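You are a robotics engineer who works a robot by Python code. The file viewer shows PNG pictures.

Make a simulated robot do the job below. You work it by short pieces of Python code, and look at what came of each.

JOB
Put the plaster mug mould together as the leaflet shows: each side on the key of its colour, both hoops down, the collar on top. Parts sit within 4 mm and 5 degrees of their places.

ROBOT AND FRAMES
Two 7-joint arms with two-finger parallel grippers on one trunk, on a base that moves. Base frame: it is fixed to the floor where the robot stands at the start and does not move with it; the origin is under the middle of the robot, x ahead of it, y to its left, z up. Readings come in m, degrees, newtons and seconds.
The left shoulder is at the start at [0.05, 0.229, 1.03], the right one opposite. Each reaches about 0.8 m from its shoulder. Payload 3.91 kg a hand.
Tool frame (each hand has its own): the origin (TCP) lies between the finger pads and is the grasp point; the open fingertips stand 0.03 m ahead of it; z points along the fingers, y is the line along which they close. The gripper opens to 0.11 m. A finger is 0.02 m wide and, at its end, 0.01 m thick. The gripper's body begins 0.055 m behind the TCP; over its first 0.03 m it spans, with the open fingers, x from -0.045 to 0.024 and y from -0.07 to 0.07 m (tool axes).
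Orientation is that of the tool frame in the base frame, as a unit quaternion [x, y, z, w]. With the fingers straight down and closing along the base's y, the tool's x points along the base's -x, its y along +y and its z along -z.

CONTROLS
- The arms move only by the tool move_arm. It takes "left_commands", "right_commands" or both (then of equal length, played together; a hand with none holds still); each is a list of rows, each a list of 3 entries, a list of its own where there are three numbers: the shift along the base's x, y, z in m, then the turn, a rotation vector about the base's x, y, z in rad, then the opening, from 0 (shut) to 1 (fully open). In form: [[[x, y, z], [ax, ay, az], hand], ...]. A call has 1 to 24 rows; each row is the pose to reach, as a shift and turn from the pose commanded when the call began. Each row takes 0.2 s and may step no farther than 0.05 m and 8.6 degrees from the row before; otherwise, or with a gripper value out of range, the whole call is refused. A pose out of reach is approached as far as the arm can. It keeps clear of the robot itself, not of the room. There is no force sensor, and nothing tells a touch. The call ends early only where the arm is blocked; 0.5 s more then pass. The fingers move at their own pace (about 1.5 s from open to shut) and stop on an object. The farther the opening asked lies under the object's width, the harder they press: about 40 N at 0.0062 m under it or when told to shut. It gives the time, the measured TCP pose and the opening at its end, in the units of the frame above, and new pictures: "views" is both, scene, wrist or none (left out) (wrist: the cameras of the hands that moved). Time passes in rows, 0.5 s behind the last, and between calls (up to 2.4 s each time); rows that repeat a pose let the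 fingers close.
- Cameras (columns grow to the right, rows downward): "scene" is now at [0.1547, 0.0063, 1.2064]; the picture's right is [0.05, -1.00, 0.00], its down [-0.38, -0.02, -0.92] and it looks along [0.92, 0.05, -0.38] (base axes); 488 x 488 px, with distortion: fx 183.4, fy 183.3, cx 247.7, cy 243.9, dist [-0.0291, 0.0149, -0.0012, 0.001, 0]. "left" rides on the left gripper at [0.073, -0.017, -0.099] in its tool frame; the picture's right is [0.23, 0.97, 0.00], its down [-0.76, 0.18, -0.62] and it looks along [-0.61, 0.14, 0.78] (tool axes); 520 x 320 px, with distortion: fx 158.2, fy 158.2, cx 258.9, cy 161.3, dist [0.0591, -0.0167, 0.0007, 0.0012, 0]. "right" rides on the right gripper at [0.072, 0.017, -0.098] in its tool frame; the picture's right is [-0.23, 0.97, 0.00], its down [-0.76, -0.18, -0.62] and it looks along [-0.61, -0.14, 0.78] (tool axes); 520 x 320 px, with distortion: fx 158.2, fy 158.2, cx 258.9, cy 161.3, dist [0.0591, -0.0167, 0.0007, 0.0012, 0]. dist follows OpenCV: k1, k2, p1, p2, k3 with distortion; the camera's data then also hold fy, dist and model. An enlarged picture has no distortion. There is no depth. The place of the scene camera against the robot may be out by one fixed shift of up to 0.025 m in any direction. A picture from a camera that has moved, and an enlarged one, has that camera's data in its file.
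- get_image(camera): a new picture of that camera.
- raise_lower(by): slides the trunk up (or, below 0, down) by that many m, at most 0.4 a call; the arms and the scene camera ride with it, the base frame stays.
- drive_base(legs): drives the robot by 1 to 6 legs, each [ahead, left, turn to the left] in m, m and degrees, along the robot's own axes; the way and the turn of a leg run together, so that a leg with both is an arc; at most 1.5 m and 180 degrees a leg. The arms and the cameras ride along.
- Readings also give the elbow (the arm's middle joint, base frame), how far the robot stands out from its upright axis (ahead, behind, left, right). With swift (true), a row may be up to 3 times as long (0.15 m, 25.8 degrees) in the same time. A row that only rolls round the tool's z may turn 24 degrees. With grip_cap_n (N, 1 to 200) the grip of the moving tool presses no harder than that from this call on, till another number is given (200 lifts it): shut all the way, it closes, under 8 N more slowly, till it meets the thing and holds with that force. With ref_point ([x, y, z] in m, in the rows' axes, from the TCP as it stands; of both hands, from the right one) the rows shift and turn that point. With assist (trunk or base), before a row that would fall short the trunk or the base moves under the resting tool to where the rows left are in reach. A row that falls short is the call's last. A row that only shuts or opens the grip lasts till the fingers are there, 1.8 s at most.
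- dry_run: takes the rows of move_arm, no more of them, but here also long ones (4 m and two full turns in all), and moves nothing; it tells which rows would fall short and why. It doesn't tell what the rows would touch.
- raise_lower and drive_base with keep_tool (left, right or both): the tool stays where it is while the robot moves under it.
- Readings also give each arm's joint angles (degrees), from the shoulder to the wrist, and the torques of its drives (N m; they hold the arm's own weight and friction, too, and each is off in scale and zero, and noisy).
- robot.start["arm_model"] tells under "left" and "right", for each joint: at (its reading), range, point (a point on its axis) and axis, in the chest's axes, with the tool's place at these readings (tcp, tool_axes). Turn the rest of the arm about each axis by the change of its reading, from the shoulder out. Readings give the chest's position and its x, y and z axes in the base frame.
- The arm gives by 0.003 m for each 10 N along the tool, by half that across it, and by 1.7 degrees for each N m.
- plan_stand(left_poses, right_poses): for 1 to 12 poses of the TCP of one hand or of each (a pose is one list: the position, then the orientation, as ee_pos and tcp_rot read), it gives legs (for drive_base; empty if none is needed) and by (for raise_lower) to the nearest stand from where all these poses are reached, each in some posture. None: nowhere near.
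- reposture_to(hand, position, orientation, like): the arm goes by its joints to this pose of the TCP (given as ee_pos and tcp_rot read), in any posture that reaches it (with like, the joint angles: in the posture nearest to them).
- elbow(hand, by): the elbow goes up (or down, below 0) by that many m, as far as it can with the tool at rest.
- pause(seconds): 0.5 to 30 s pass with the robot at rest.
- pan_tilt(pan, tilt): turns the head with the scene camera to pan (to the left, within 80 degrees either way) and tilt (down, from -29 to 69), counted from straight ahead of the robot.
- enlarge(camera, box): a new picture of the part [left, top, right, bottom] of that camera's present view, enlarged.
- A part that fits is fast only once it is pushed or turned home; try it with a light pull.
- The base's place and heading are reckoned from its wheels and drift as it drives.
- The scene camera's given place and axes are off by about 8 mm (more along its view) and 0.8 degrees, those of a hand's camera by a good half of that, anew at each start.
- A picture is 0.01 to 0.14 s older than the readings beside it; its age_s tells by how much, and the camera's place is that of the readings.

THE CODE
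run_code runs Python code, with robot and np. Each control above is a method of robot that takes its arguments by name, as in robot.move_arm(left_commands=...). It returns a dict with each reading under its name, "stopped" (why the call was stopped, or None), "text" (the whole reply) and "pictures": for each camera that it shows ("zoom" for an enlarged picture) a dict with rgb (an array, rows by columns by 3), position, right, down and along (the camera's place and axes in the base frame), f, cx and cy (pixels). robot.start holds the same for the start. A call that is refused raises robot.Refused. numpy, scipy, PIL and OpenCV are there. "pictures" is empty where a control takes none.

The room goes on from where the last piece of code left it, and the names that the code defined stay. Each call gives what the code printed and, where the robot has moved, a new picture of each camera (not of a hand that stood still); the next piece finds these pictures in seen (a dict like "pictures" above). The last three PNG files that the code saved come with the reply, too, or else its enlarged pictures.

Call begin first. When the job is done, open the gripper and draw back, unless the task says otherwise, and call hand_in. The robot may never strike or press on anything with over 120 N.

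Request:
begin()

```text
The code runs in /workdir/runs/start0.
time_s: 0.0
left_ee_pos: [0.3951, 0.1364, 1.1089]
left_tcp_rot: [0.0, 1.0, 0.0, 0.0]
left_grip_width: 0.1099
left_joint angles: [118.2, 33.0, -76.7, 93.9, -62.0, 115.2, -109.8]
left_joint torques: [11.59, 0.71, 6.21, -0.43, -0.19, -0.3, 0.06]
left_elbow: [0.2876, 0.3796, 1.1618]
right_ee_pos: [0.3938, -0.3037, 1.0436]
right_tcp_rot: [0.0, 1.0, 0.001, 0.0]
right_grip_width: 0.1096
right_joint angles: [-17.6, 132.5, 32.6, 104.3, -49.1, 87.7, -147.7]
right_joint torques: [8.04, 7.23, 5.1, -4.19, -0.11, 0.0, -0.06]
right_elbow: [0.1325, -0.4515, 1.2324]
trunk travel left (down, up): [-0.25, 0.253]
robot x, y, heading: [-0.0004, -0.0025, -0.0]
stands out: [0.441, 0.295, 0.449, 0.525]
chest position: [-0.0007, 0.0008, 1.0303]
chest axes: [[1.0, 0.0, 0.0], [0.0, 1.0, 0.0], [0.0, 0.0, 1.0]]
head pan, tilt: [2.9, 22.5]
at 0 s; pictures: scene, right, left
```

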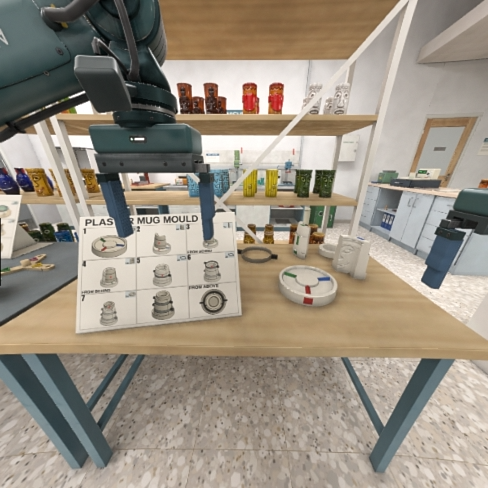

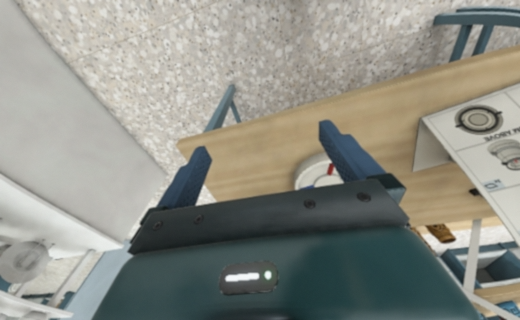

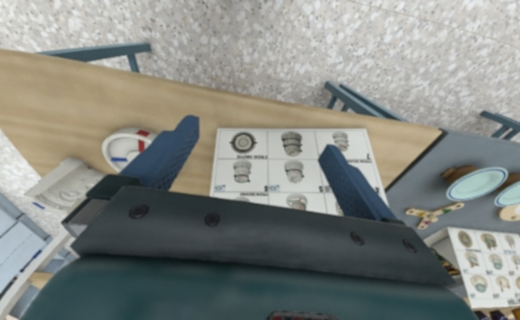

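```python
from PIL import Image
import json
def save(p,name):
    Image.fromarray(np.asarray(p['rgb']).astype(np.uint8)).save(name)
r=robot.enlarge(camera='scene',box=[70,200,250,340]); save(r['pictures']['zoom'],'a.png'); print(r['text']); print(r['pictures']['zoom']['rgb'].shape)
r=robot.enlarge(camera='scene',box=[225,180,385,320]); save(r['pictures']['zoom'],'b.png')
print(robot.start.keys())
print(robot.start['arm_model'])
print({k:v for k,v in robot.start['pictures']['scene'].items() if k!='rgb'})
```

```text
2.66 times; it has an f, cx and cy of its own
(488, 488, 3)
dict_keys(['stopped', 'text', 'time_s', 'left_ee_pos', 'left_tcp_rot', 'left_grip_width', 'left_joint angles', 'left_joint torques', 'left_elbow', 'right_ee_pos', 'right_tcp_rot', 'right_grip_width', 'right_joint angles', 'right_joint torques', 'right_elbow', 'trunk travel left (down, up)', 'robot x, y, heading', 'stands out', 'chest position', 'chest axes', 'head pan, tilt', 'pictures', 'arm_model'])
{'left': {'at': [118.19, 32.98, -76.66, 93.87, -61.96, 115.16, -109.78], 'range': [[-66.0, 170.0], [-23.0, 147.0], [-147.0, 147.0], [2.0, 144.0], [-164.0, 164.0], [-115.0, 115.0], [-172.0, 172.0]], 'point': [[0.05, 0.1646, 0.0], [0.05, 0.229, 0.0], [0.1188, 0.2796, 0.0369], [0.2864, 0.3814, 0.1319], [0.3311, 0.3095, 0.1813], [0.3937, 0.1358, 0.2682], [0.3938, 0.1358, 0.2132]], 'axis': [[0.0, -1.0, 0.0], [-0.4724, 0.0, 0.8814], [-0.7394, -0.5443, -0.3963], [0.5704, -0.1936, -0.7983], [-0.307, 0.8511, -0.4258], [0.9405, 0.3397, 0.0008], [-0.001, 0.0004, 1.0]], 'slides': [False, False, False, False, False, False, False], 'tcp': [0.3939, 0.1358, 0.0782], 'tool_axes': [[-1.0, -0.0013, -0.001], [-0.0013, 1.0, -0.0004], [0.001, -0.0004, -1.0]]}, 'right': {'at': [-17.59, 132.51, 32.55, 104.27, -49.06, 87.75, -147.7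], 'range': [[-66.0, 170.0], [-23.0, 147.0], [-147.0, 147.0], [2.0, 144.0], [-164.0, 164.0], [-115.0, 115.0], [-172.0, 172.0]], 'point': [[0.05, -0.1646, 0.0], [0.05, -0.229, 0.0], [0.069, -0.2976, 0.0599], [0.1318, -0.4502, 0.2022], [0.2214, -0.4115, 0.2115], [0.3937, -0.3025, 0.2035], [0.3937, -0.3025, 0.1485]], 'axis': [[0.0, -1.0, 0.0], [-0.9532, 0.0, 0.3022], [0.2042, -0.7371, 0.6442], [-0.3251, 0.5696, 0.7549], [0.8446, 0.534, -0.0392], [-0.5344, 0.8452, 0.0001], [0.0001, 0.0001, -1.0]], 'slides': [False, False, False, False, False, False, False], 'tcp': [0.3937, -0.3025, 0.0135], 'tool_axes': [[-1.0, 0.0, -0.0001], [0.0, 1.0, 0.0001], [0.0001, 0.0001, -1.0]]}}
{'position': array([0.1547, 0.0063, 1.2064]), 'right': array([ 0.0502, -0.9987,  0.    ]), 'down': array([-0.3821, -0.0192, -0.9239]), 'along': array([ 0.9227,  0.0464, -0.3826]), 'f': 183.4, 'cx': 247.7, 'cy': 243.9, 'fy': 183.3, 'dist': array([-0.0291,  0.0149, -0.0012,  0.001 ,  0.    ]), 'model': 'radial', 'age_s': 0.041}
at 0 s; pictures: a.png, b.png
```

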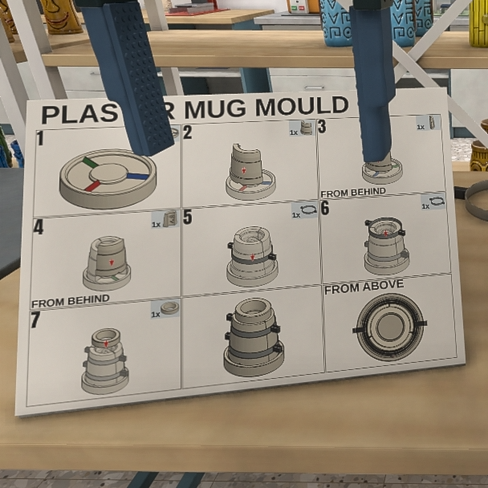

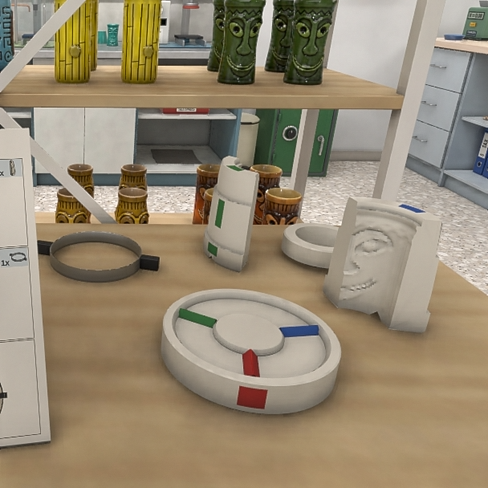

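```python
r=robot.enlarge(camera='scene',box=[75,215,160,300]); save(r['pictures']['zoom'],'a.png')
r=robot.enlarge(camera='scene',box=[155,215,240,300]); save(r['pictures']['zoom'],'b.png')
r=robot.enlarge(camera='scene',box=[130,250,240,335]); save(r['pictures']['zoom'],'c.png')
```

```text
at 0 s; pictures: a.png, b.png, c.png
```

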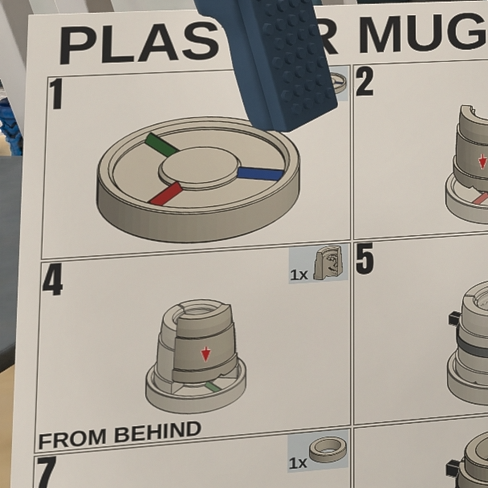

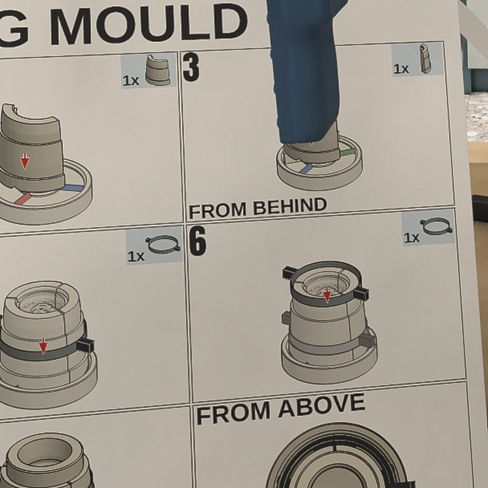

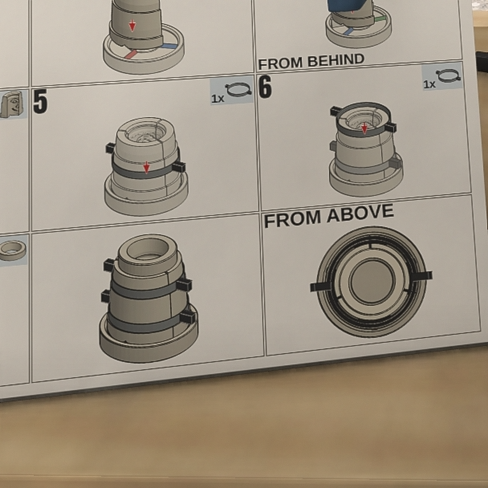

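```python
import cv2
from scipy.spatial.transform import Rotation as R
np.set_printoptions(precision=4,suppress=True)
def Kof(p):
    return np.array([[p['f'],0,p['cx']],[0,p.get('fy',p['f']),p['cy']],[0,0,1.]])
def Dof(p):
    d=p.get('dist',None)
    return np.zeros(5) if d is None else np.array(d,float)
def Rof(p):
    return np.array([p['right'],p['down'],p['along']],float).T
def ray(p,u,v):
    n=cv2.undistortPointsIter(np.array([[[u,v]]],float),Kof(p),Dof(p),None,None,(cv2.TERM_CRITERIA_COUNT|cv2.TERM_CRITERIA_EPS,50,1e-10))[0,0]
    d=Rof(p)@np.array([n[0],n[1],1.]); return np.array(p['position'],float),d/np.linalg.norm(d)
def onz(p,u,v,z):
    o,d=ray(p,u,v); return o+d*(z-o[2])/d[2]
def proj(p,X):
    X=np.atleast_2d(np.array(X,float)); Xc=(X-np.array(p['position']))@Rof(p)
    uv,_=cv2.projectPoints(Xc,np.zeros(3),np.zeros(3),Kof(p),Dof(p)); return uv[:,0]
def tri(obs):
    A=np.zeros((3,3));b=np.zeros(3);rs=[]
    for p,u,v in obs:
        o,d=ray(p,u,v);M=np.eye(3)-np.outer(d,d);A+=M;b+=M@o;rs.append((o,M))
    X=np.linalg.solve(A,b)
    return X,[round(float(np.linalg.norm(M@(X-o))),4) for o,M in rs]
def brief(r):
    for k in ['stopped','time_s','left_ee_pos','left_tcp_rot','left_grip_width','left_joint angles','left_elbow','right_ee_pos','right_tcp_rot','right_grip_width','right_joint angles','right_elbow','robot x, y, heading','chest position','trunk travel left (down, up)']:
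        if k in r: print(k,r[k])
S0=robot.start['pictures']
print('base center', tri([(S0['scene'],307,277),(S0['left'],128,150)]))
r=robot.raise_lower(by=0.2); brief(r)
r=robot.pan_tilt(pan=0,tilt=35)
S1=r['pictures']['scene']
```

```text
base center (array([ 0.5901, -0.1272,  0.9191]), [0.0132, 0.0132])
stopped None
time_s 3.0
left_ee_pos [0.3934, 0.135, 1.3086]
left_tcp_rot [0.0, 1.0, 0.0, 0.0]
left_grip_width 0.1099
left_joint angles [118.2, 32.9, -76.5, 93.6, -61.9, 115.4, -109.8]
left_elbow [0.2861, 0.3811, 1.3619]
right_ee_pos [0.3939, -0.3019, 1.242]
right_tcp_rot [0.0, 1.0, 0.001, 0.0]
right_grip_width 0.1096
right_joint angles [-17.6, 132.4, 32.7, 104.1, -49.1, 88.0, -147.7]
right_elbow [0.1307, -0.448, 1.4291]
robot x, y, heading [-0.0004, -0.0025, -0.0]
chest position [0.0006, -0.0006, 1.2278]
trunk travel left (down, up) [-0.45, 0.053]
at 4 s; pictures: scene, right, left
```

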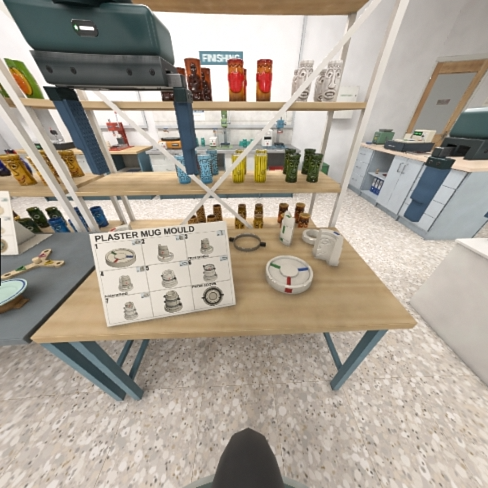

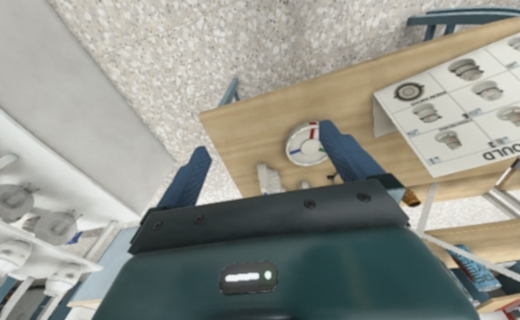

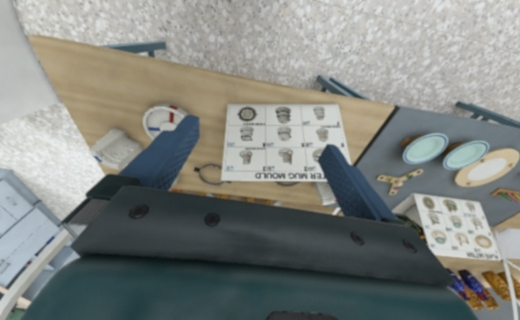

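```python
L1=seen['left'];R1=seen['right']
r=robot.enlarge(camera='scene',box=[140,215,240,315]); save(r['pictures']['zoom'],'a.png')
r=robot.enlarge(camera='scene',box=[225,195,355,305]); save(r['pictures']['zoom'],'b.png'); Z1=r['pictures']['zoom']
r=robot.enlarge(camera='left',box=[180,90,360,230]); save(r['pictures']['zoom'],'c.png')
print(tri([(S0['scene'],307,277),(S1,289.5,268.5)]))
print('table corner', tri([(S1,416,323),(R1,200,113),(L1,29,38)]))
```

```text
(array([ 0.7179, -0.1763,  0.8499]), [0.0006, 0.0006])
table corner (array([ 0.4801, -0.5284,  0.8256]), [0.0162, 0.0052, 0.0123])
at 4 s; pictures: a.png, b.png, c.png
```

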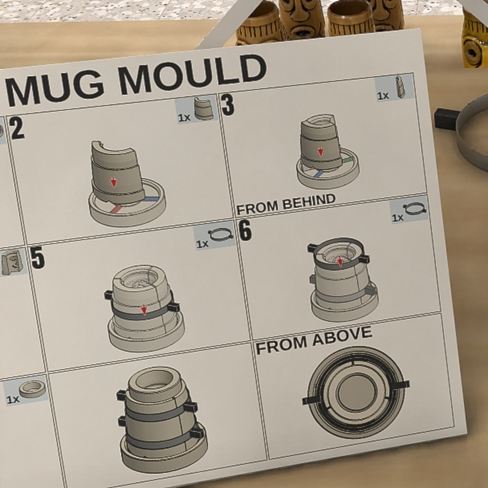

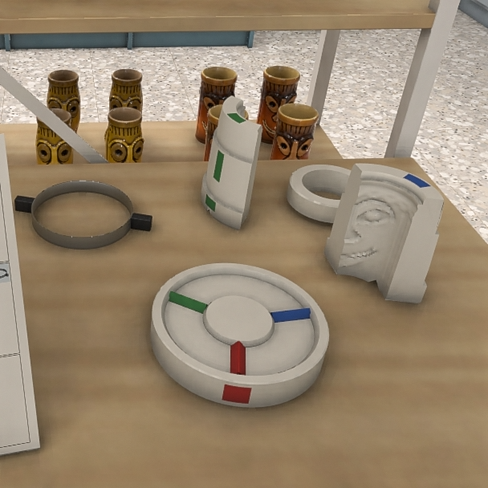

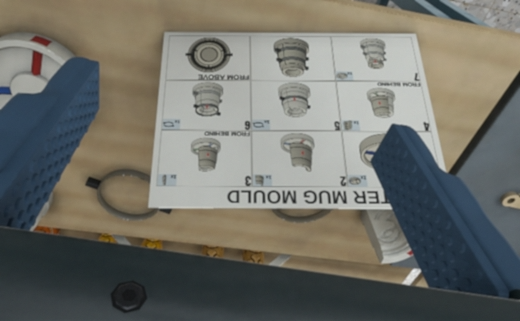

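```python
zt=0.825
for n,(u,v) in dict(fr=(416,323),fl=(33,341),br=(335,233),leafFL=(107,327),leafFR=(236,306),base=(289,280),green=(286,245),blue=(328,262),collar=(310,242),hoop=(247,246)).items():
    print(n,onz(S1,u,v,zt))
print('leaf TR',tri([(S0['scene'],235,211),(S1,225,221),(L1,221,181)]))
print('leaf TL',tri([(S0['scene'],80,217),(S1,90,233)]))
print('leaf FR',tri([(S0['scene'],242,315),(S1,236,306),(L1,227,103)]))
print('leaf FL',tri([(S0['scene'],75,334),(S1,107,327),(L1,338,104)]))
print('table fr',tri([(S1,416,323),(R1,200,113)]))
print('shelf mid right front',tri([(S0['scene'],358,200),(S1,339,187)]))
print('shelf up right front',tri([(S0['scene'],378,118),(S1,366,104)]))
print('hoop2',onz(L1,290,183,zt),'red',onz(L1,325,195,zt+0.05))
```

```text
fr [ 0.4811 -0.5506  0.825 ]
fl [0.4252 0.645  0.825 ]
br [ 1.0422 -0.5039  0.825 ]
leafFL [0.468  0.4526 0.825 ]
leafFR [0.5502 0.041  0.825 ]
base [ 0.6756 -0.1702  0.825 ]
green [ 0.9237 -0.2005  0.825 ]
blue [ 0.7876 -0.3715  0.825 ]
collar [ 0.951  -0.3336  0.825 ]
hoop [0.9152 0.0025 0.825 ]
leaf TR (array([0.6669, 0.0759, 1.0937]), [0.0078, 0.0081, 0.0139])
leaf TL (array([0.6193, 0.4883, 1.0848]), [0.0036, 0.0036])
leaf FR (array([0.5343, 0.0441, 0.8403]), [0.0033, 0.0059, 0.0089])
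leaf FL (array([0.4455, 0.4263, 0.8524]), [0.0039, 0.0058, 0.002])
table fr (array([ 0.4607, -0.5066,  0.8667]), [0.0054, 0.0054])
shelf mid right front (array([ 1.145 , -0.5107,  1.0562]), [0.007, 0.007])
shelf up right front (array([ 1.1861, -0.543 ,  1.4239]), [0.0038, 0.0038])
hoop2 [0.876  0.4169 0.825 ] red [0.8693 0.5935 0.875 ]
at 4 s; pictures: none, as the robot has not moved
```

```python
r=robot.pan_tilt(pan=0,tilt=69); S2=r['pictures']['scene']; print(S2['position']); print(r['stands out'])
```

```text
[ 0.098  -0.0001  1.3214]
[0.441, 0.295, 0.448, 0.525]
at 6 s; pictures: scene
```

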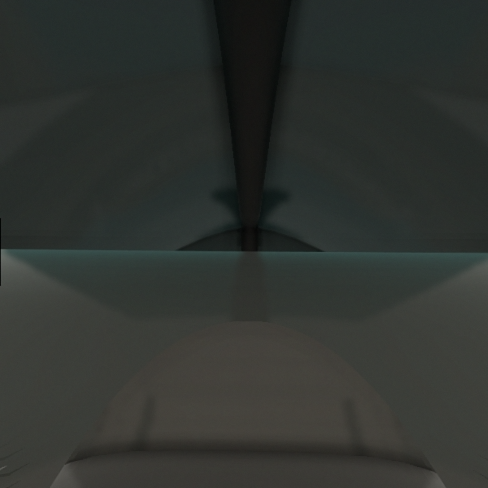

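```python
r=robot.pan_tilt(pan=0,tilt=48); S2=r['pictures']['scene']; print(S2['position'])
```

```text
[ 0.1319 -0.0001  1.3528]
at 7 s; pictures: scene
```

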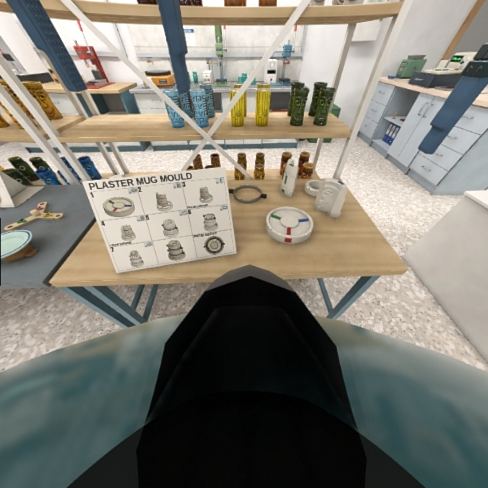

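```python
robot.pan_tilt(pan=0,tilt=33)
last=robot.pause(seconds=0.5)
GR={'left':1.0,'right':1.0}
def pose(h,r=None):
    r=r or last
    return np.array(r[h+'_ee_pos'],float),R.from_quat(r[h+'_tcp_rot'])
def rows_to(dp,rv,g,step=0.04,astep=7.5,hold=0,g0=None):
    n=max(1,int(np.ceil(np.linalg.norm(dp)/step)),int(np.ceil(np.degrees(np.linalg.norm(rv))/astep)))
    rows=[[list(map(float,np.array(dp)*i/n)),list(map(float,np.array(rv)*i/n)),float(g)] for i in range(1,n+1)]
    return rows+[rows[-1]]*hold
def rel(h,dp=(0,0,0),rv=(0,0,0),g=None,step=0.04,astep=7.5,hold=0,views='none',**kw):
    global last
    if g is not None: GR[h]=g
    dp=np.array(dp,float);rv=np.array(rv,float)
    n=max(1,int(np.ceil(np.linalg.norm(dp)/step)),int(np.ceil(np.degrees(np.linalg.norm(rv))/astep)))
    k=int(np.ceil(n/(24-hold)))
    for i in range(k):
        rows=rows_to(dp/k,rv/k,GR[h],step,astep,hold if i==k-1 else 0)
        last=robot.move_arm(**{h+'_commands':rows},views=views if i==k-1 else 'none',**kw)
        if last['stopped']:
            print('STOPPED',last['stopped']); break
    return last
def goto(h,p=None,Rt=None,**kw):
    p0,R0=pose(h)
    dp=np.zeros(3) if p is None else np.array(p,float)-p0
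    rv=np.zeros(3) if Rt is None else (Rt*R0.inv()).as_rotvec()
    return rel(h,dp,rv,**kw)
def st(h):
    p,Q=pose(h);M=Q.as_matrix()
    print(h,'t',last['time_s'],'p',p,'z',M[:,2],'y',M[:,1],'w',last[h+'_grip_width'],'q',last[h+'_joint angles'],'elb',last[h+'_elbow'])
RD=R.from_quat([0,1,0,0])
def down(yaw=0,pitch=0):
    # yaw about base z; pitch>0 leans fingers forward (along the yawed x)
    return R.from_euler('z',yaw,degrees=True)*R.from_euler('y',-pitch,degrees=True)*RD
rel('right',rv=(0,0,-np.pi*0.999),views='wrist'); st('right'); print(last['text'])
```

```text
right t 13.8 p [ 0.3936 -0.3015  1.2435] z [ 0.    -0.006 -1.   ] y [ 0.002 -1.     0.006] w 0.1096 q [-15.2, 135.5, 28.3, 104.3, -46.4, 85.4, 30.1] elb [0.1313, -0.4421, 1.4435]
time_s: 13.8
left_ee_pos: [0.3941, 0.1356, 1.3072]
left_tcp_rot: [0.0, 1.0, 0.0, 0.0]
left_grip_width: 0.1099
left_joint angles: [118.1, 32.9, -76.5, 93.8, -62.0, 115.3, -109.8]
left_joint torques: [11.53, 0.07, 5.99, 0.25, -0.19, -0.21, 0.02]
left_elbow: [0.2858, 0.3793, 1.3629]
right_ee_pos: [0.3936, -0.3015, 1.2435]
right_tcp_rot: [1.0, 0.001, 0.0, 0.003]
right_grip_width: 0.1096
right_joint angles: [-15.2, 135.5, 28.3, 104.3, -46.4, 85.4, 30.1]
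right_joint torques: [7.99, 6.25, 4.81, -4.01, -0.1, 0.01, -0.09]
right_elbow: [0.1313, -0.4421, 1.4435]
right joints allow a turn about the tool's z of: [150.0, -210.0]
trunk travel left (down, up): [-0.45, 0.053]
robot x, y, heading: [-0.0004, -0.0025, -0.0]
stands out: [0.494, 0.295, 0.449, 0.514]
chest position: [0.0003, 0.0011, 1.2293]
chest axes: [[1.0, 0.0, 0.0], [0.0, 1.0, -0.0003], [0.0, 0.0003, 1.0]]
head pan, tilt: [-0.1, 33.0]
at 14 s; pictures: scene, right
```

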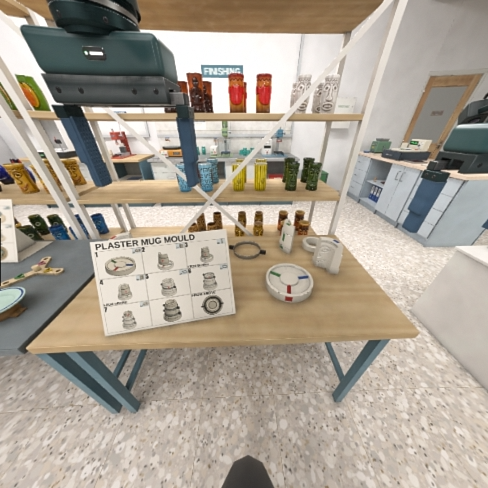

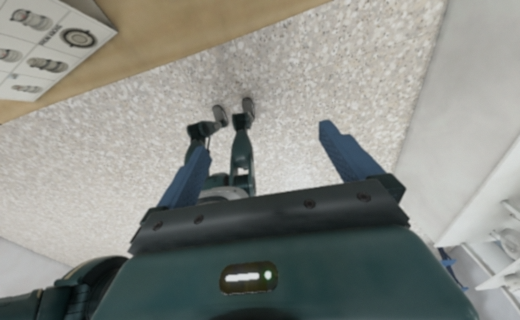

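```python
RA=last['pictures']['right']
for n,(u,v) in dict(toeR=(248,97),toeL=(216,105)).items(): print(n,onz(RA,u,v,0.02))
rel('right',dp=(0,-0.08,0),rv=(0,np.radians(25),0),views='wrist'); st('right')
RB=last['pictures']['right']
r=robot.enlarge(camera='right',box=[120,20,340,200]); save(r['pictures']['zoom'],'a.png')
```

```text
toeR [ 0.1007 -0.1497  0.02  ]
toeL [0.0985 0.1245 0.02  ]
right t 15.1 p [ 0.3931 -0.3815  1.2427] z [-0.422  -0.     -0.9066] y [ 0. -1.  0.] w 0.1096 q [-27.8, 138.3, 23.7, 81.8, -41.6, 109.1, 12.4] elb [0.1773, -0.4278, 1.4329]
at 15 s; pictures: scene, right, a.png
```

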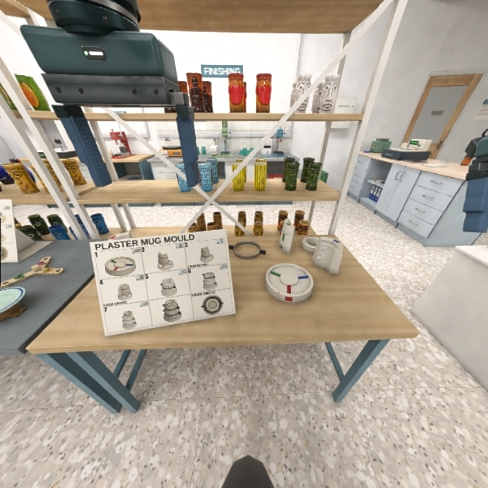

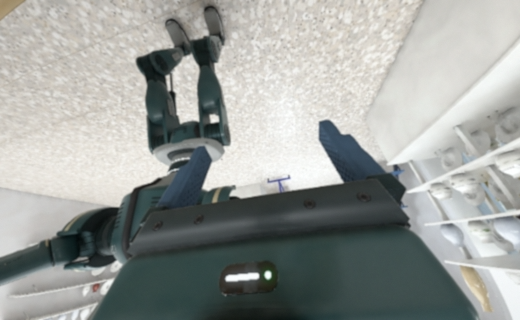

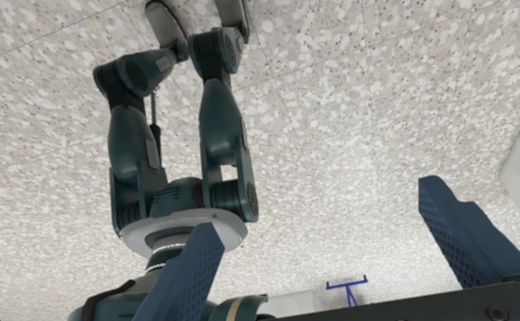

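```python
print('kneeR',tri([(RA,240,116),(RB,203,46)]))
print('kneeL',tri([(RA,197,127),(RB,147,60)]))
print('ring',tri([(RA,226,187),(RB,185,141)]))
print('corner',tri([(S0['right'],177,142),(R1,199,113),(L1,28,37)]))
print('corner',tri([(R1,199,113),(L1,28,37)]))
print('leaf FR',tri([(S0['left'],218,128),(L1,227,103),(R1,373,94),(S0['right'],421,118)]))
print('leaf FL',tri([(S0['left'],367,128),(L1,338,104)]))
for z in (0.8,0.85,0.9): print(z,onz(RB,185,141,z),onz(RB,152,152,z),onz(RB,224,152,z))
```

```text
kneeR (array([ 0.1459, -0.1471,  0.5105]), [0.0059, 0.0059])
kneeL (array([0.1553, 0.1017, 0.534 ]), [0.0033, 0.0033])
ring (array([ 0.1812, -0.1588,  1.0454]), [0.0091, 0.0091])
corner (array([ 0.4853, -0.5374,  0.7992]), [0.0059, 0.001, 0.0054])
corner (array([ 0.4857, -0.5361,  0.8052]), [0.0022, 0.0022])
leaf FR (array([0.5616, 0.0454, 0.7749]), [0.0025, 0.0073, 0.0054, 0.0031])
leaf FL (array([0.4564, 0.4592, 0.7919]), [0.0007, 0.0007])
0.8 [-0.1011  0.0694  0.8   ] [-0.1355  0.2875  0.8   ] [-0.2731 -0.0691  0.8   ]
0.85 [-0.041   0.0227  0.85  ] [-0.0719  0.219   0.85  ] [-0.1958 -0.102   0.85  ]
0.9 [ 0.0191 -0.0241  0.9   ] [-0.0084  0.1505  0.9   ] [-0.1185 -0.135   0.9   ]
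at 15 s; pictures: none, as the robot has not moved
```

```python
for uv in [(28,37),(200,74),(397,106)]: print(onz(L1,*uv,0.8))
rel('right',dp=(0,0.08,0),rv=(0,-np.radians(25),0))
rel('right',rv=(0,0,np.pi*0.999)); st('right')
last=robot.drive_base(legs=[[0.26,0,0]]); brief(last); print(last['text'][-300:])
```

```text
[ 0.4894 -0.5426  0.8   ]
[ 0.4706 -0.0499  0.8   ]
[0.4163 0.6687 0.8   ]
right t 21.6 p [ 0.3939 -0.3037  1.2445] z [ 0.002  0.    -1.   ] y [-0.004  1.    -0.   ] w 0.1096 q [-34.0, 122.3, 57.5, 104.3, -59.5, 99.8, -139.3] elb [0.16, -0.4806, 1.3715]
stopped None
time_s 23.8
left_ee_pos [0.6571, 0.1338, 1.307]
left_tcp_rot [0.001, 1.0, 0.0, 0.0]
left_grip_width 0.1099
left_joint angles [118.1, 32.9, -76.5, 93.8, -62.0, 115.3, -109.8]
left_elbow [0.5477, 0.3793, 1.3624]
right_ee_pos [0.6554, -0.3041, 1.2435]
right_tcp_rot [0.001, 1.0, 0.001, 0.001]
right_grip_width 0.1096
right_joint angles [-34.0, 122.3, 57.4, 104.3, -59.5, 99.7, -139.2]
right_elbow [0.4192, -0.4823, 1.3726]
robot x, y, heading [0.26, 0.0006, -0.2]
chest position [0.264, -0.0005, 1.2301]
trunk travel left (down, up) [-0.45, 0.053]
0.4192, -0.4823, 1.3726]
trunk travel left (down, up): [-0.45, 0.053]
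robot x, y, heading: [0.26, 0.0006, -0.2]
stands out: [0.442, 0.295, 0.448, 0.554]
chest position: [0.264, -0.0005, 1.2301]
chest axes: [[1.0, -0.0034, -0.0005], [0.0034, 1.0, 0.0], [0.0005, 0.0, 1.0]]
head pan, tilt: [-0.1, 33.0]
at 24 s; pictures: scene, right, left
```

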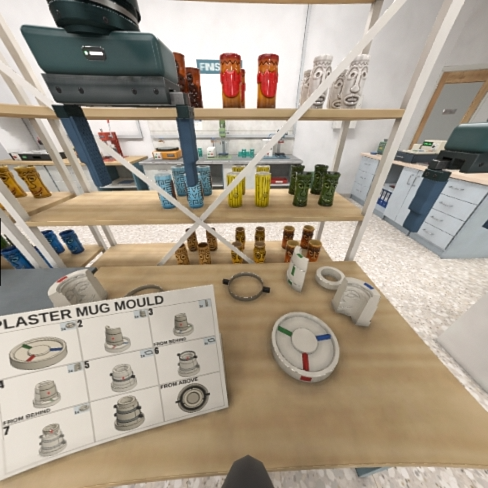

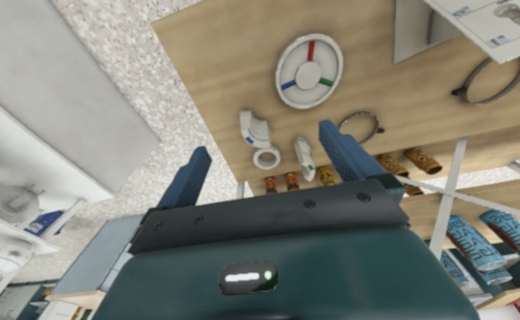

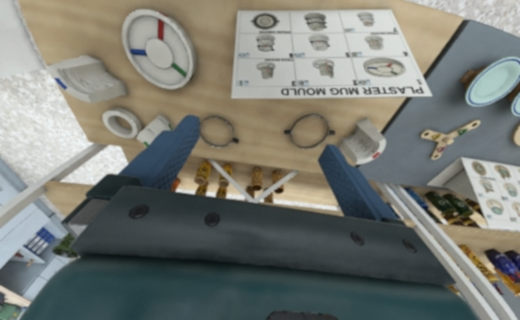

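```python
S3=seen['scene'];R3=seen['right'];L3=seen['left']
def zoom(cam,box,name=None):
    p=robot.enlarge(camera=cam,box=[int(round(b)) for b in box])['pictures']['zoom']
    if name: save(p,name)
    return p
zoom('scene',[80,300,160,400],'a.png');zoom('scene',[145,300,230,430],'b.png');zoom('scene',[85,380,170,445],'c.png')
```

```text
at 24 s; pictures: a.png, b.png, c.png
```

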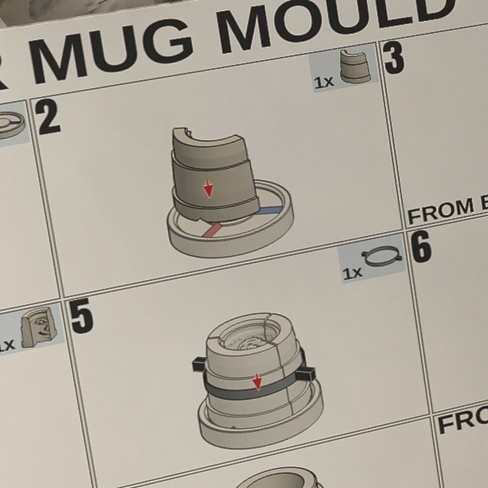

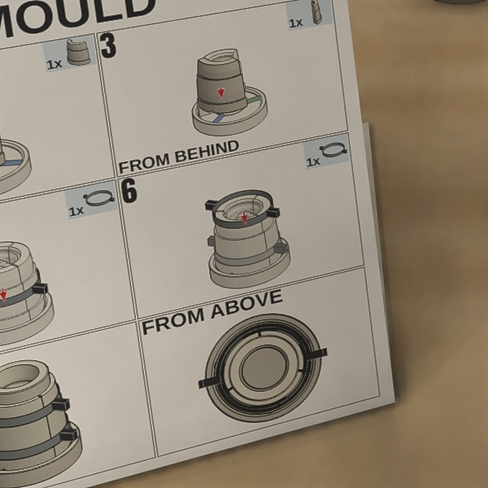

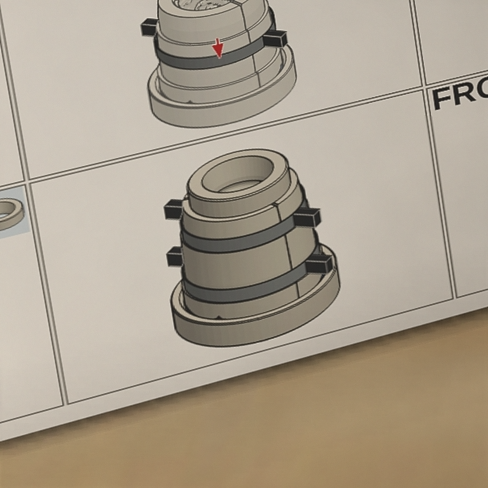

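```python
Zs1=zoom('scene',[280,240,385,335],'a.png');Zs2=zoom('scene',[262,300,352,390],'b.png');Zs3=zoom('scene',[40,250,120,330],'c.png')
```

```text
at 24 s; pictures: a.png, b.png, c.png
```

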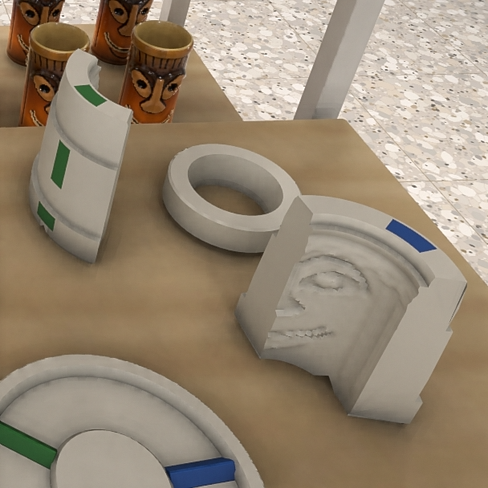

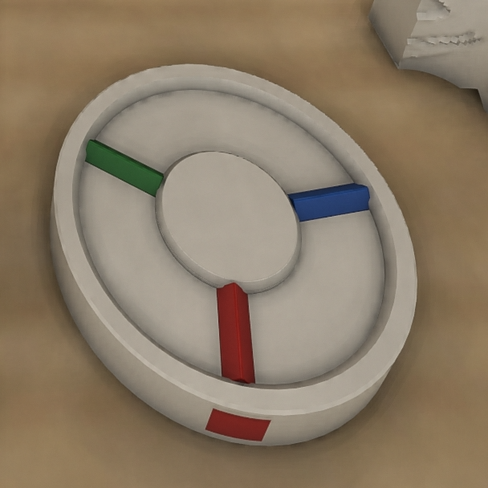

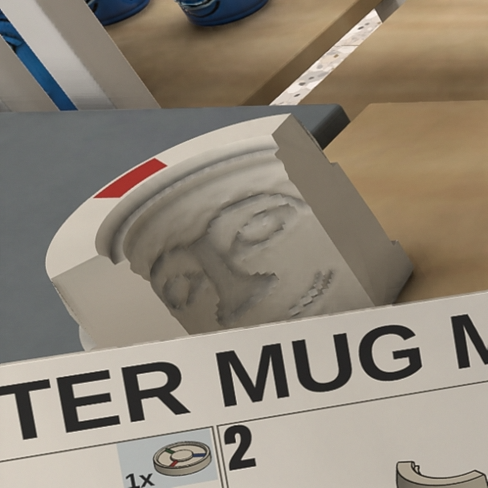

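```python
print({k:v for k,v in Zs2.items() if k!='rgb'})
print({k:v for k,v in S3.items() if k!='rgb'})
print('base',tri([(R3,309,75),(L3,159,53)]))
print('leaf TR',tri([(S3,213,285),(L3,231,98),(L1,221,181)]), 'leaf TL',tri([(L3,432,96),(S1,90,233)]))
goto('right',[0.74,-0.22,1.03],down(0),views='wrist'); st('right')
p=last['pictures']['right']; print(proj(p,[0.72,-0.18,0.82]))
```

```text
{'position': array([ 0.4103, -0.0015,  1.3834]), 'right': array([-0.0048, -1.    ,  0.    ]), 'down': array([-0.5454,  0.0027, -0.8381]), 'along': array([ 0.8381, -0.004 , -0.5454]), 'f': 969.3, 'cx': -73.4, 'cy': -297.9, 'age_s': 0.034}
{'position': array([ 0.4103, -0.0015,  1.3834]), 'right': array([-0.0048, -1.    ,  0.    ]), 'down': array([-0.5454,  0.0027, -0.8381]), 'along': array([ 0.8381, -0.004 , -0.5454]), 'f': 183.4, 'cx': 247.7, 'cy': 243.9, 'fy': 183.3, 'dist': array([-0.0291,  0.0149, -0.0012,  0.001 ,  0.    ]), 'model': 'radial', 'age_s': 0.034}
base (array([ 0.7054, -0.1683,  0.8171]), [0.0047, 0.0047])
leaf TR (array([0.7   , 0.0809, 1.0668]), [0.0144, 0.0036, 0.0112]) leaf TL (array([0.6036, 0.4589, 1.0916]), [0.0088, 0.0088])
right t 25.7 p [ 0.7405 -0.2207  1.0315] z [ 0.002  0.    -1.   ] y [0. 1. 0.] w 0.1096 q [-63.6, 140.6, 51.6, 98.2, -71.6, 67.6, -131.9] elb [0.5386, -0.4163, 1.3299]
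[[279.7069  67.4994]]
at 26 s; pictures: scene, right
```

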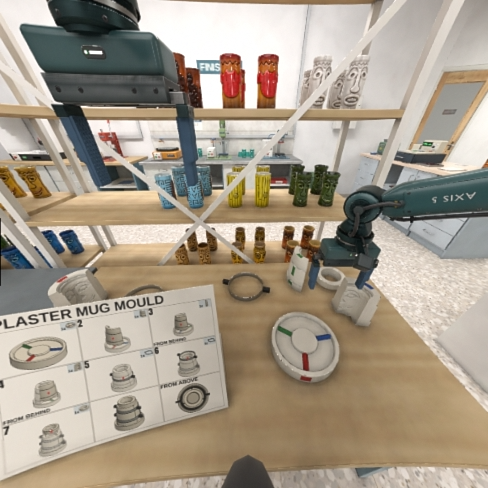

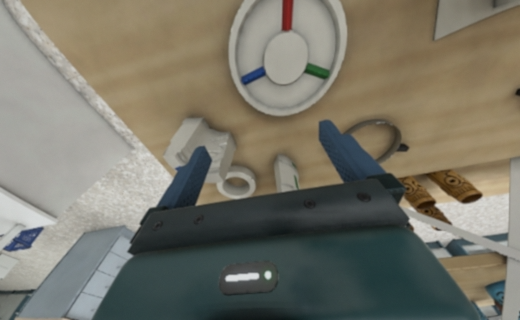

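```python
import time
def mosaic(cam,box,s=4):
    W,H=(488,488) if cam=='scene' else (520,320)
    l,t,r_,b=[float(x) for x in box]
    l=max(0,l);t=max(0,t);r_=min(W,r_);b=min(H,b)
    tw,th=W/s,H/s
    nx=max(1,int(np.ceil((r_-l)/(tw*0.9))));ny=max(1,int(np.ceil((b-t)/(th*0.9))))
    xs=np.linspace(l,r_-tw,nx) if nx>1 else [np.clip((l+r_-tw)/2,0,W-tw)]
    ys=np.linspace(t,b-th,ny) if ny>1 else [np.clip((t+b-th)/2,0,H-th)]
    T=[zoom(cam,[x,y,x+tw,y+th]) for y in ys for x in xs]
    f=float(np.mean([q['f'] for q in T]))
    ex=np.array([[(0-q['cx'])/q['f'],(0-q['cy'])/q['f'],(W-1-q['cx'])/q['f'],(H-1-q['cy'])/q['f']] for q in T])
    x0,y0,x1,y1=ex[:,0].min(),ex[:,1].min(),ex[:,2].max(),ex[:,3].max()
    cx,cy=-x0*f,-y0*f;w,h=int((x1-x0)*f),int((y1-y0)*f)
    acc=np.zeros((h,w,3),np.float32);wt=np.zeros((h,w),np.float32)
    yy,xx=np.mgrid[0:H,0:W];ww=(np.minimum(np.minimum(xx,W-1-xx),np.minimum(yy,H-1-yy)).clip(0,20)).astype(np.float32)
    for q in T:
        k=f/q['f'];M=np.array([[k,0,cx-k*q['cx']],[0,k,cy-k*q['cy']]])
        a=cv2.warpAffine(np.asarray(q['rgb']).astype(np.float32),M,(w,h),borderMode=cv2.BORDER_REPLICATE);m=cv2.warpAffine(ww,M,(w,h))
        acc+=a*m[...,None];wt+=m
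    out={k:T[0][k] for k in ['position','right','down','along']}
    out.update(rgb=(acc/np.maximum(wt,1e-6)[...,None]).clip(0,255).astype(np.uint8),f=f,cx=cx,cy=cy,cam=cam)
    if cam!='scene': out['tcp']=pose(cam)
    return out
t0=time.time()
m=mosaic('right',[210,0,370,130],4); save(m,'a.png'); print(m['rgb'].shape,m['f'],time.time()-t0)
P,Q=m['tcp']; print(Q.inv().apply(m['position']-P), Q.inv().as_matrix()@Rof(m))
```

```text
(514, 640, 3) 647.55 4.552593946456909
[ 0.072   0.017  -0.0952] [[-0.2289 -0.7623 -0.6053]
 [ 0.9734 -0.1799 -0.1416]
 [-0.0009 -0.6217  0.7833]]
at 26 s; pictures: a.png
```

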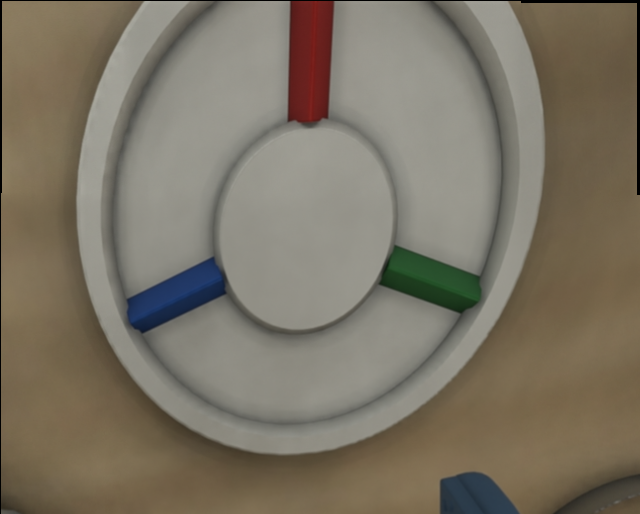

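```python
print(m['position'],last['pictures']['right']['position'],last['right_ee_pos'],last['chest position'])
for i in range(3):
    last=robot.pause(seconds=0.5); q=robot.get_image(camera='right'); print(last['right_ee_pos'],last['right_tcp_rot'],last['chest position'],q['pictures']['right']['position'],q['pictures']['right']['along'],last['right_joint angles'])
print(q.keys())
HE={}
for h in ('left','right'):
    p=S0[h];P,Q=pose(h,robot.start); HE[h]=(Q.inv().apply(p['position']-P),Q.inv().as_matrix()@Rof(p)); print(HE[h])
```

```text
[ 0.6683 -0.2037  1.1266] [ 0.6683 -0.2037  1.1266] [0.7405, -0.2207, 1.0315] [0.2636, -0.0005, 1.2296]
[0.7406, -0.2208, 1.0316] [0.0, 1.0, 0.001, 0.001] [0.2639, -0.0005, 1.2296] [ 0.6684 -0.2038  1.1266] [ 0.6072 -0.1414 -0.7819] [-63.6, 140.5, 51.6, 98.2, -71.6, 67.6, -131.9]
[0.7407, -0.2209, 1.0317] [0.001, 1.0, 0.001, 0.001] [0.264, -0.0005, 1.2296] [ 0.6685 -0.2039  1.1267] [ 0.6072 -0.1414 -0.7819] [-63.6, 140.5, 51.6, 98.2, -71.6, 67.6, -131.9]
[0.7407, -0.2209, 1.0316] [0.001, 1.0, 0.001, 0.001] [0.2639, -0.0005, 1.2296] [ 0.6685 -0.2039  1.1267] [ 0.6072 -0.1415 -0.7819] [-63.6, 140.5, 51.6, 98.2, -71.6, 67.6, -131.9]
dict_keys(['stopped', 'text', 'taken', 'pictures'])
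(array([ 0.0751, -0.0193, -0.0977]), array([[ 0.2297, -0.7606, -0.6073],
       [ 0.9733,  0.1807,  0.1417],
       [ 0.002 , -0.6236,  0.7817]]))
(array([ 0.0725,  0.0181, -0.0965]), array([[-0.2277, -0.7609, -0.6077],
       [ 0.9738, -0.177 , -0.1432],
       [ 0.0013, -0.6243,  0.7812]]))
at 27 s; pictures: scene
```

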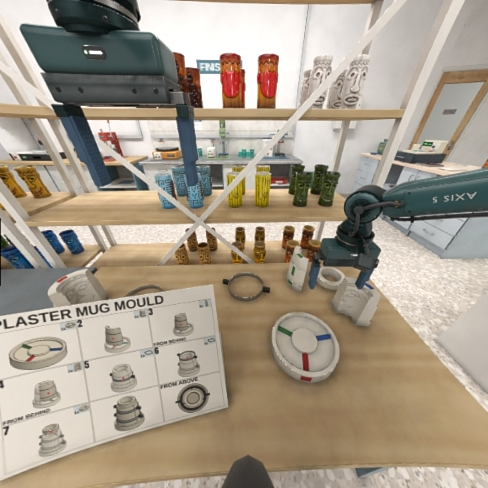

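```python
NOM={'right':(np.array([0.072,0.017,-0.098]),HE['right'][1]),'left':(np.array([0.073,-0.017,-0.099]),HE['left'][1])}
def view_pose(h,c,Q,d,uv=(262,88)):
    t,M=NOM[h]; n=np.array([(uv[0]-258.9)/158.2,(uv[1]-161.3)/158.2,1]);n/=np.linalg.norm(n)
    return np.array(c)-Q.apply(t+M@n*d)
def shot(h,c,rad,s=4):
    global last
    last=robot.pause(seconds=0.5)
    p=robot.get_image(camera=h)['pictures'][h]
    pts=np.array(c)+rad*np.array([[np.cos(a),np.sin(a),z] for a in np.linspace(0,6.28,12) for z in (-0.3,0.3)])
    uv=proj(p,pts); m=mosaic(h,[*uv.min(0),*uv.max(0)],s); m['last']={k:v for k,v in last.items() if k not in('pictures','text')}; m['raw']=p
    return m
def ori(yaw,px=0,py=0):
    # yaw about z, then lean the fingers toward +x by px and toward +y by py (deg, base axes)
    return R.from_rotvec(np.radians([py,-px,0]))*down(yaw)
def sheet(ims,name,cols=3,w=520):
    T=[]
    for im in ims:
        a=im['rgb'] if isinstance(im,dict) else im
        k=w/max(a.shape[:2]);a=cv2.resize(np.asarray(a),None,fx=k,fy=k,interpolation=cv2.INTER_AREA);b=np.zeros((w,w,3),np.uint8);b[:a.shape[0],:a.shape[1]]=a[:w,:w];T.append(b)
    while len(T)%cols:T.append(np.zeros((w,w,3),np.uint8))
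    Image.fromarray(np.vstack([np.hstack(T[i:i+cols]) for i in range(0,len(T),cols)])).save(name)
cb=np.array([0.71,-0.175,0.815])
plan=[(0,0,0,0.31),(0,-22,0,0.31),(-45,10,18,0.33),(-90,0,0,0.31),(-90,15,25,0.33),(-135,0,-15,0.32),(-180,10,0,0.31),(-180,30,10,0.31)]
for y,px,py,d in plan:
    Q=ori(y,px,py);print(y,px,py,view_pose('right',cb,Q,d))
```

```text
0 0 0 [ 0.709  -0.1802  1.0181]
0 -22 0 [ 0.7851 -0.1802  1.0036]
-45 10 18 [ 0.6649 -0.2423  1.0223]
-90 0 0 [ 0.7048 -0.174   1.0181]
-90 15 25 [ 0.6497 -0.2625  1.0106]
-135 0 -15 [ 0.709  -0.1144  1.019 ]
-180 10 0 [ 0.6757 -0.1698  1.0151]
-180 30 10 [ 0.6096 -0.2036  0.9893]
at 27 s; pictures: none, as the robot has not moved
```

```python
CAL=[]
for y,px,py,d in plan:
    Q=ori(y,px,py);p=view_pose('right',cb,Q,d)
    goto('right',p,Q,hold=1); st('right')
    if last['stopped']: break
    CAL.append(shot('right',cb,0.105))
sheet(CAL,'a.png',cols=4,w=400)
for m in CAL:
    P,Q=m['tcp']; print(Q.inv().apply(m['position']-P), np.degrees(R.from_matrix(Q.inv().as_matrix()@Rof(m)@NOM['right'][1].T).as_rotvec()))
```

```text
right t 28.0 p [ 0.7074 -0.179   1.0177] z [ 0.002 -0.    -1.   ] y [0.002 1.    0.   ] w 0.1096 q [-63.2, 144.1, 50.9, 105.9, -73.7, 63.7, -121.3] elb [0.5482, -0.4024, 1.3348]
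right t 29.2 p [ 0.7229 -0.1799  1.0136] z [-0.0879  0.0037 -0.9961] y [-0.0058  1.      0.0043] w 0.1096 q [-66.4, 146.6, 52.4, 97.5, -67.4, 67.9, -128.8] elb [0.566, -0.3867, 1.3239]
right t 31.4 p [ 0.6644 -0.2436  1.0228] z [ 0.1676  0.3075 -0.9367] y [0.6851 0.6468 0.335 ] w 0.1096 q [-47.3, 119.3, 32.6, 122.1, -76.2, 44.5, -88.7] elb [0.4395, -0.4958, 1.3279]
right t 34.1 p [ 0.7064 -0.1746  1.0177] z [ 0.0014 -0.0042 -1.    ] y [1.     0.0014 0.0014] w 0.1096 q [-59.9, 146.8, 46.8, 106.2, -70.5, 60.6, -32.1] elb [0.5489, -0.3913, 1.3482]
right t 36.2 p [ 0.6482 -0.263   1.0081] z [ 0.2469  0.4181 -0.8742] y [ 0.9672 -0.0511  0.2487] w 0.1096 q [-45.4, 106.0, 28.3, 125.2, -80.6, 40.9, -51.6] elb [0.3892, -0.5239, 1.2836]
right t 38.5 p [ 0.6932 -0.1524  1.0202] z [ 0.1181 -0.1018 -0.9878] y [ 0.8249 -0.5437  0.1547] w 0.1096 q [-66.7, 146.7, 57.5, 112.6, -87.2, 69.2, 17.9] elb [0.5629, -0.3882, 1.3246]
right t 40.9 p [ 0.6746 -0.1705  1.015 ] z [ 0.1734  0.0015 -0.9849] y [-0.0058 -1.     -0.0025] w 0.1096 q [-61.8, 140.0, 51.3, 120.7, -91.3, 59.9, 76.5] elb [0.5336, -0.4172, 1.3338]
right t 42.6 p [ 0.6171 -0.1998  0.9919] z [ 0.4692  0.1561 -0.8692] y [ 0.0447 -0.9872 -0.1532] w 0.1096 q [-56.9, 125.1, 32.7, 143.7, -138.2, 50.3, 103.8] elb [0.4734, -0.4767, 1.3165]
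[ 0.073   0.0157 -0.0954] [-0.0693 -0.0945 -0.0729]
[ 0.0718  0.0162 -0.0962] [-0.1367  0.1218  0.0132]
[ 0.07    0.0168 -0.0966] [-0.0203  0.0601 -0.0837]
[ 0.0712  0.016  -0.0971] [-0.1037  0.2005 -0.0702]
[ 0.0716  0.0168 -0.0979] [-0.1455  0.0123 -0.0256]
[ 0.0708  0.0167 -0.0963] [-0.0254  0.0652 -0.014 ]
[ 0.073   0.0172 -0.0963] [-0.0341  0.0457 -0.1904]
[ 0.0728  0.0188 -0.0957] [-0.0549 -0.0665  0.0386]
at 43 s; pictures: scene, right, a.png
```

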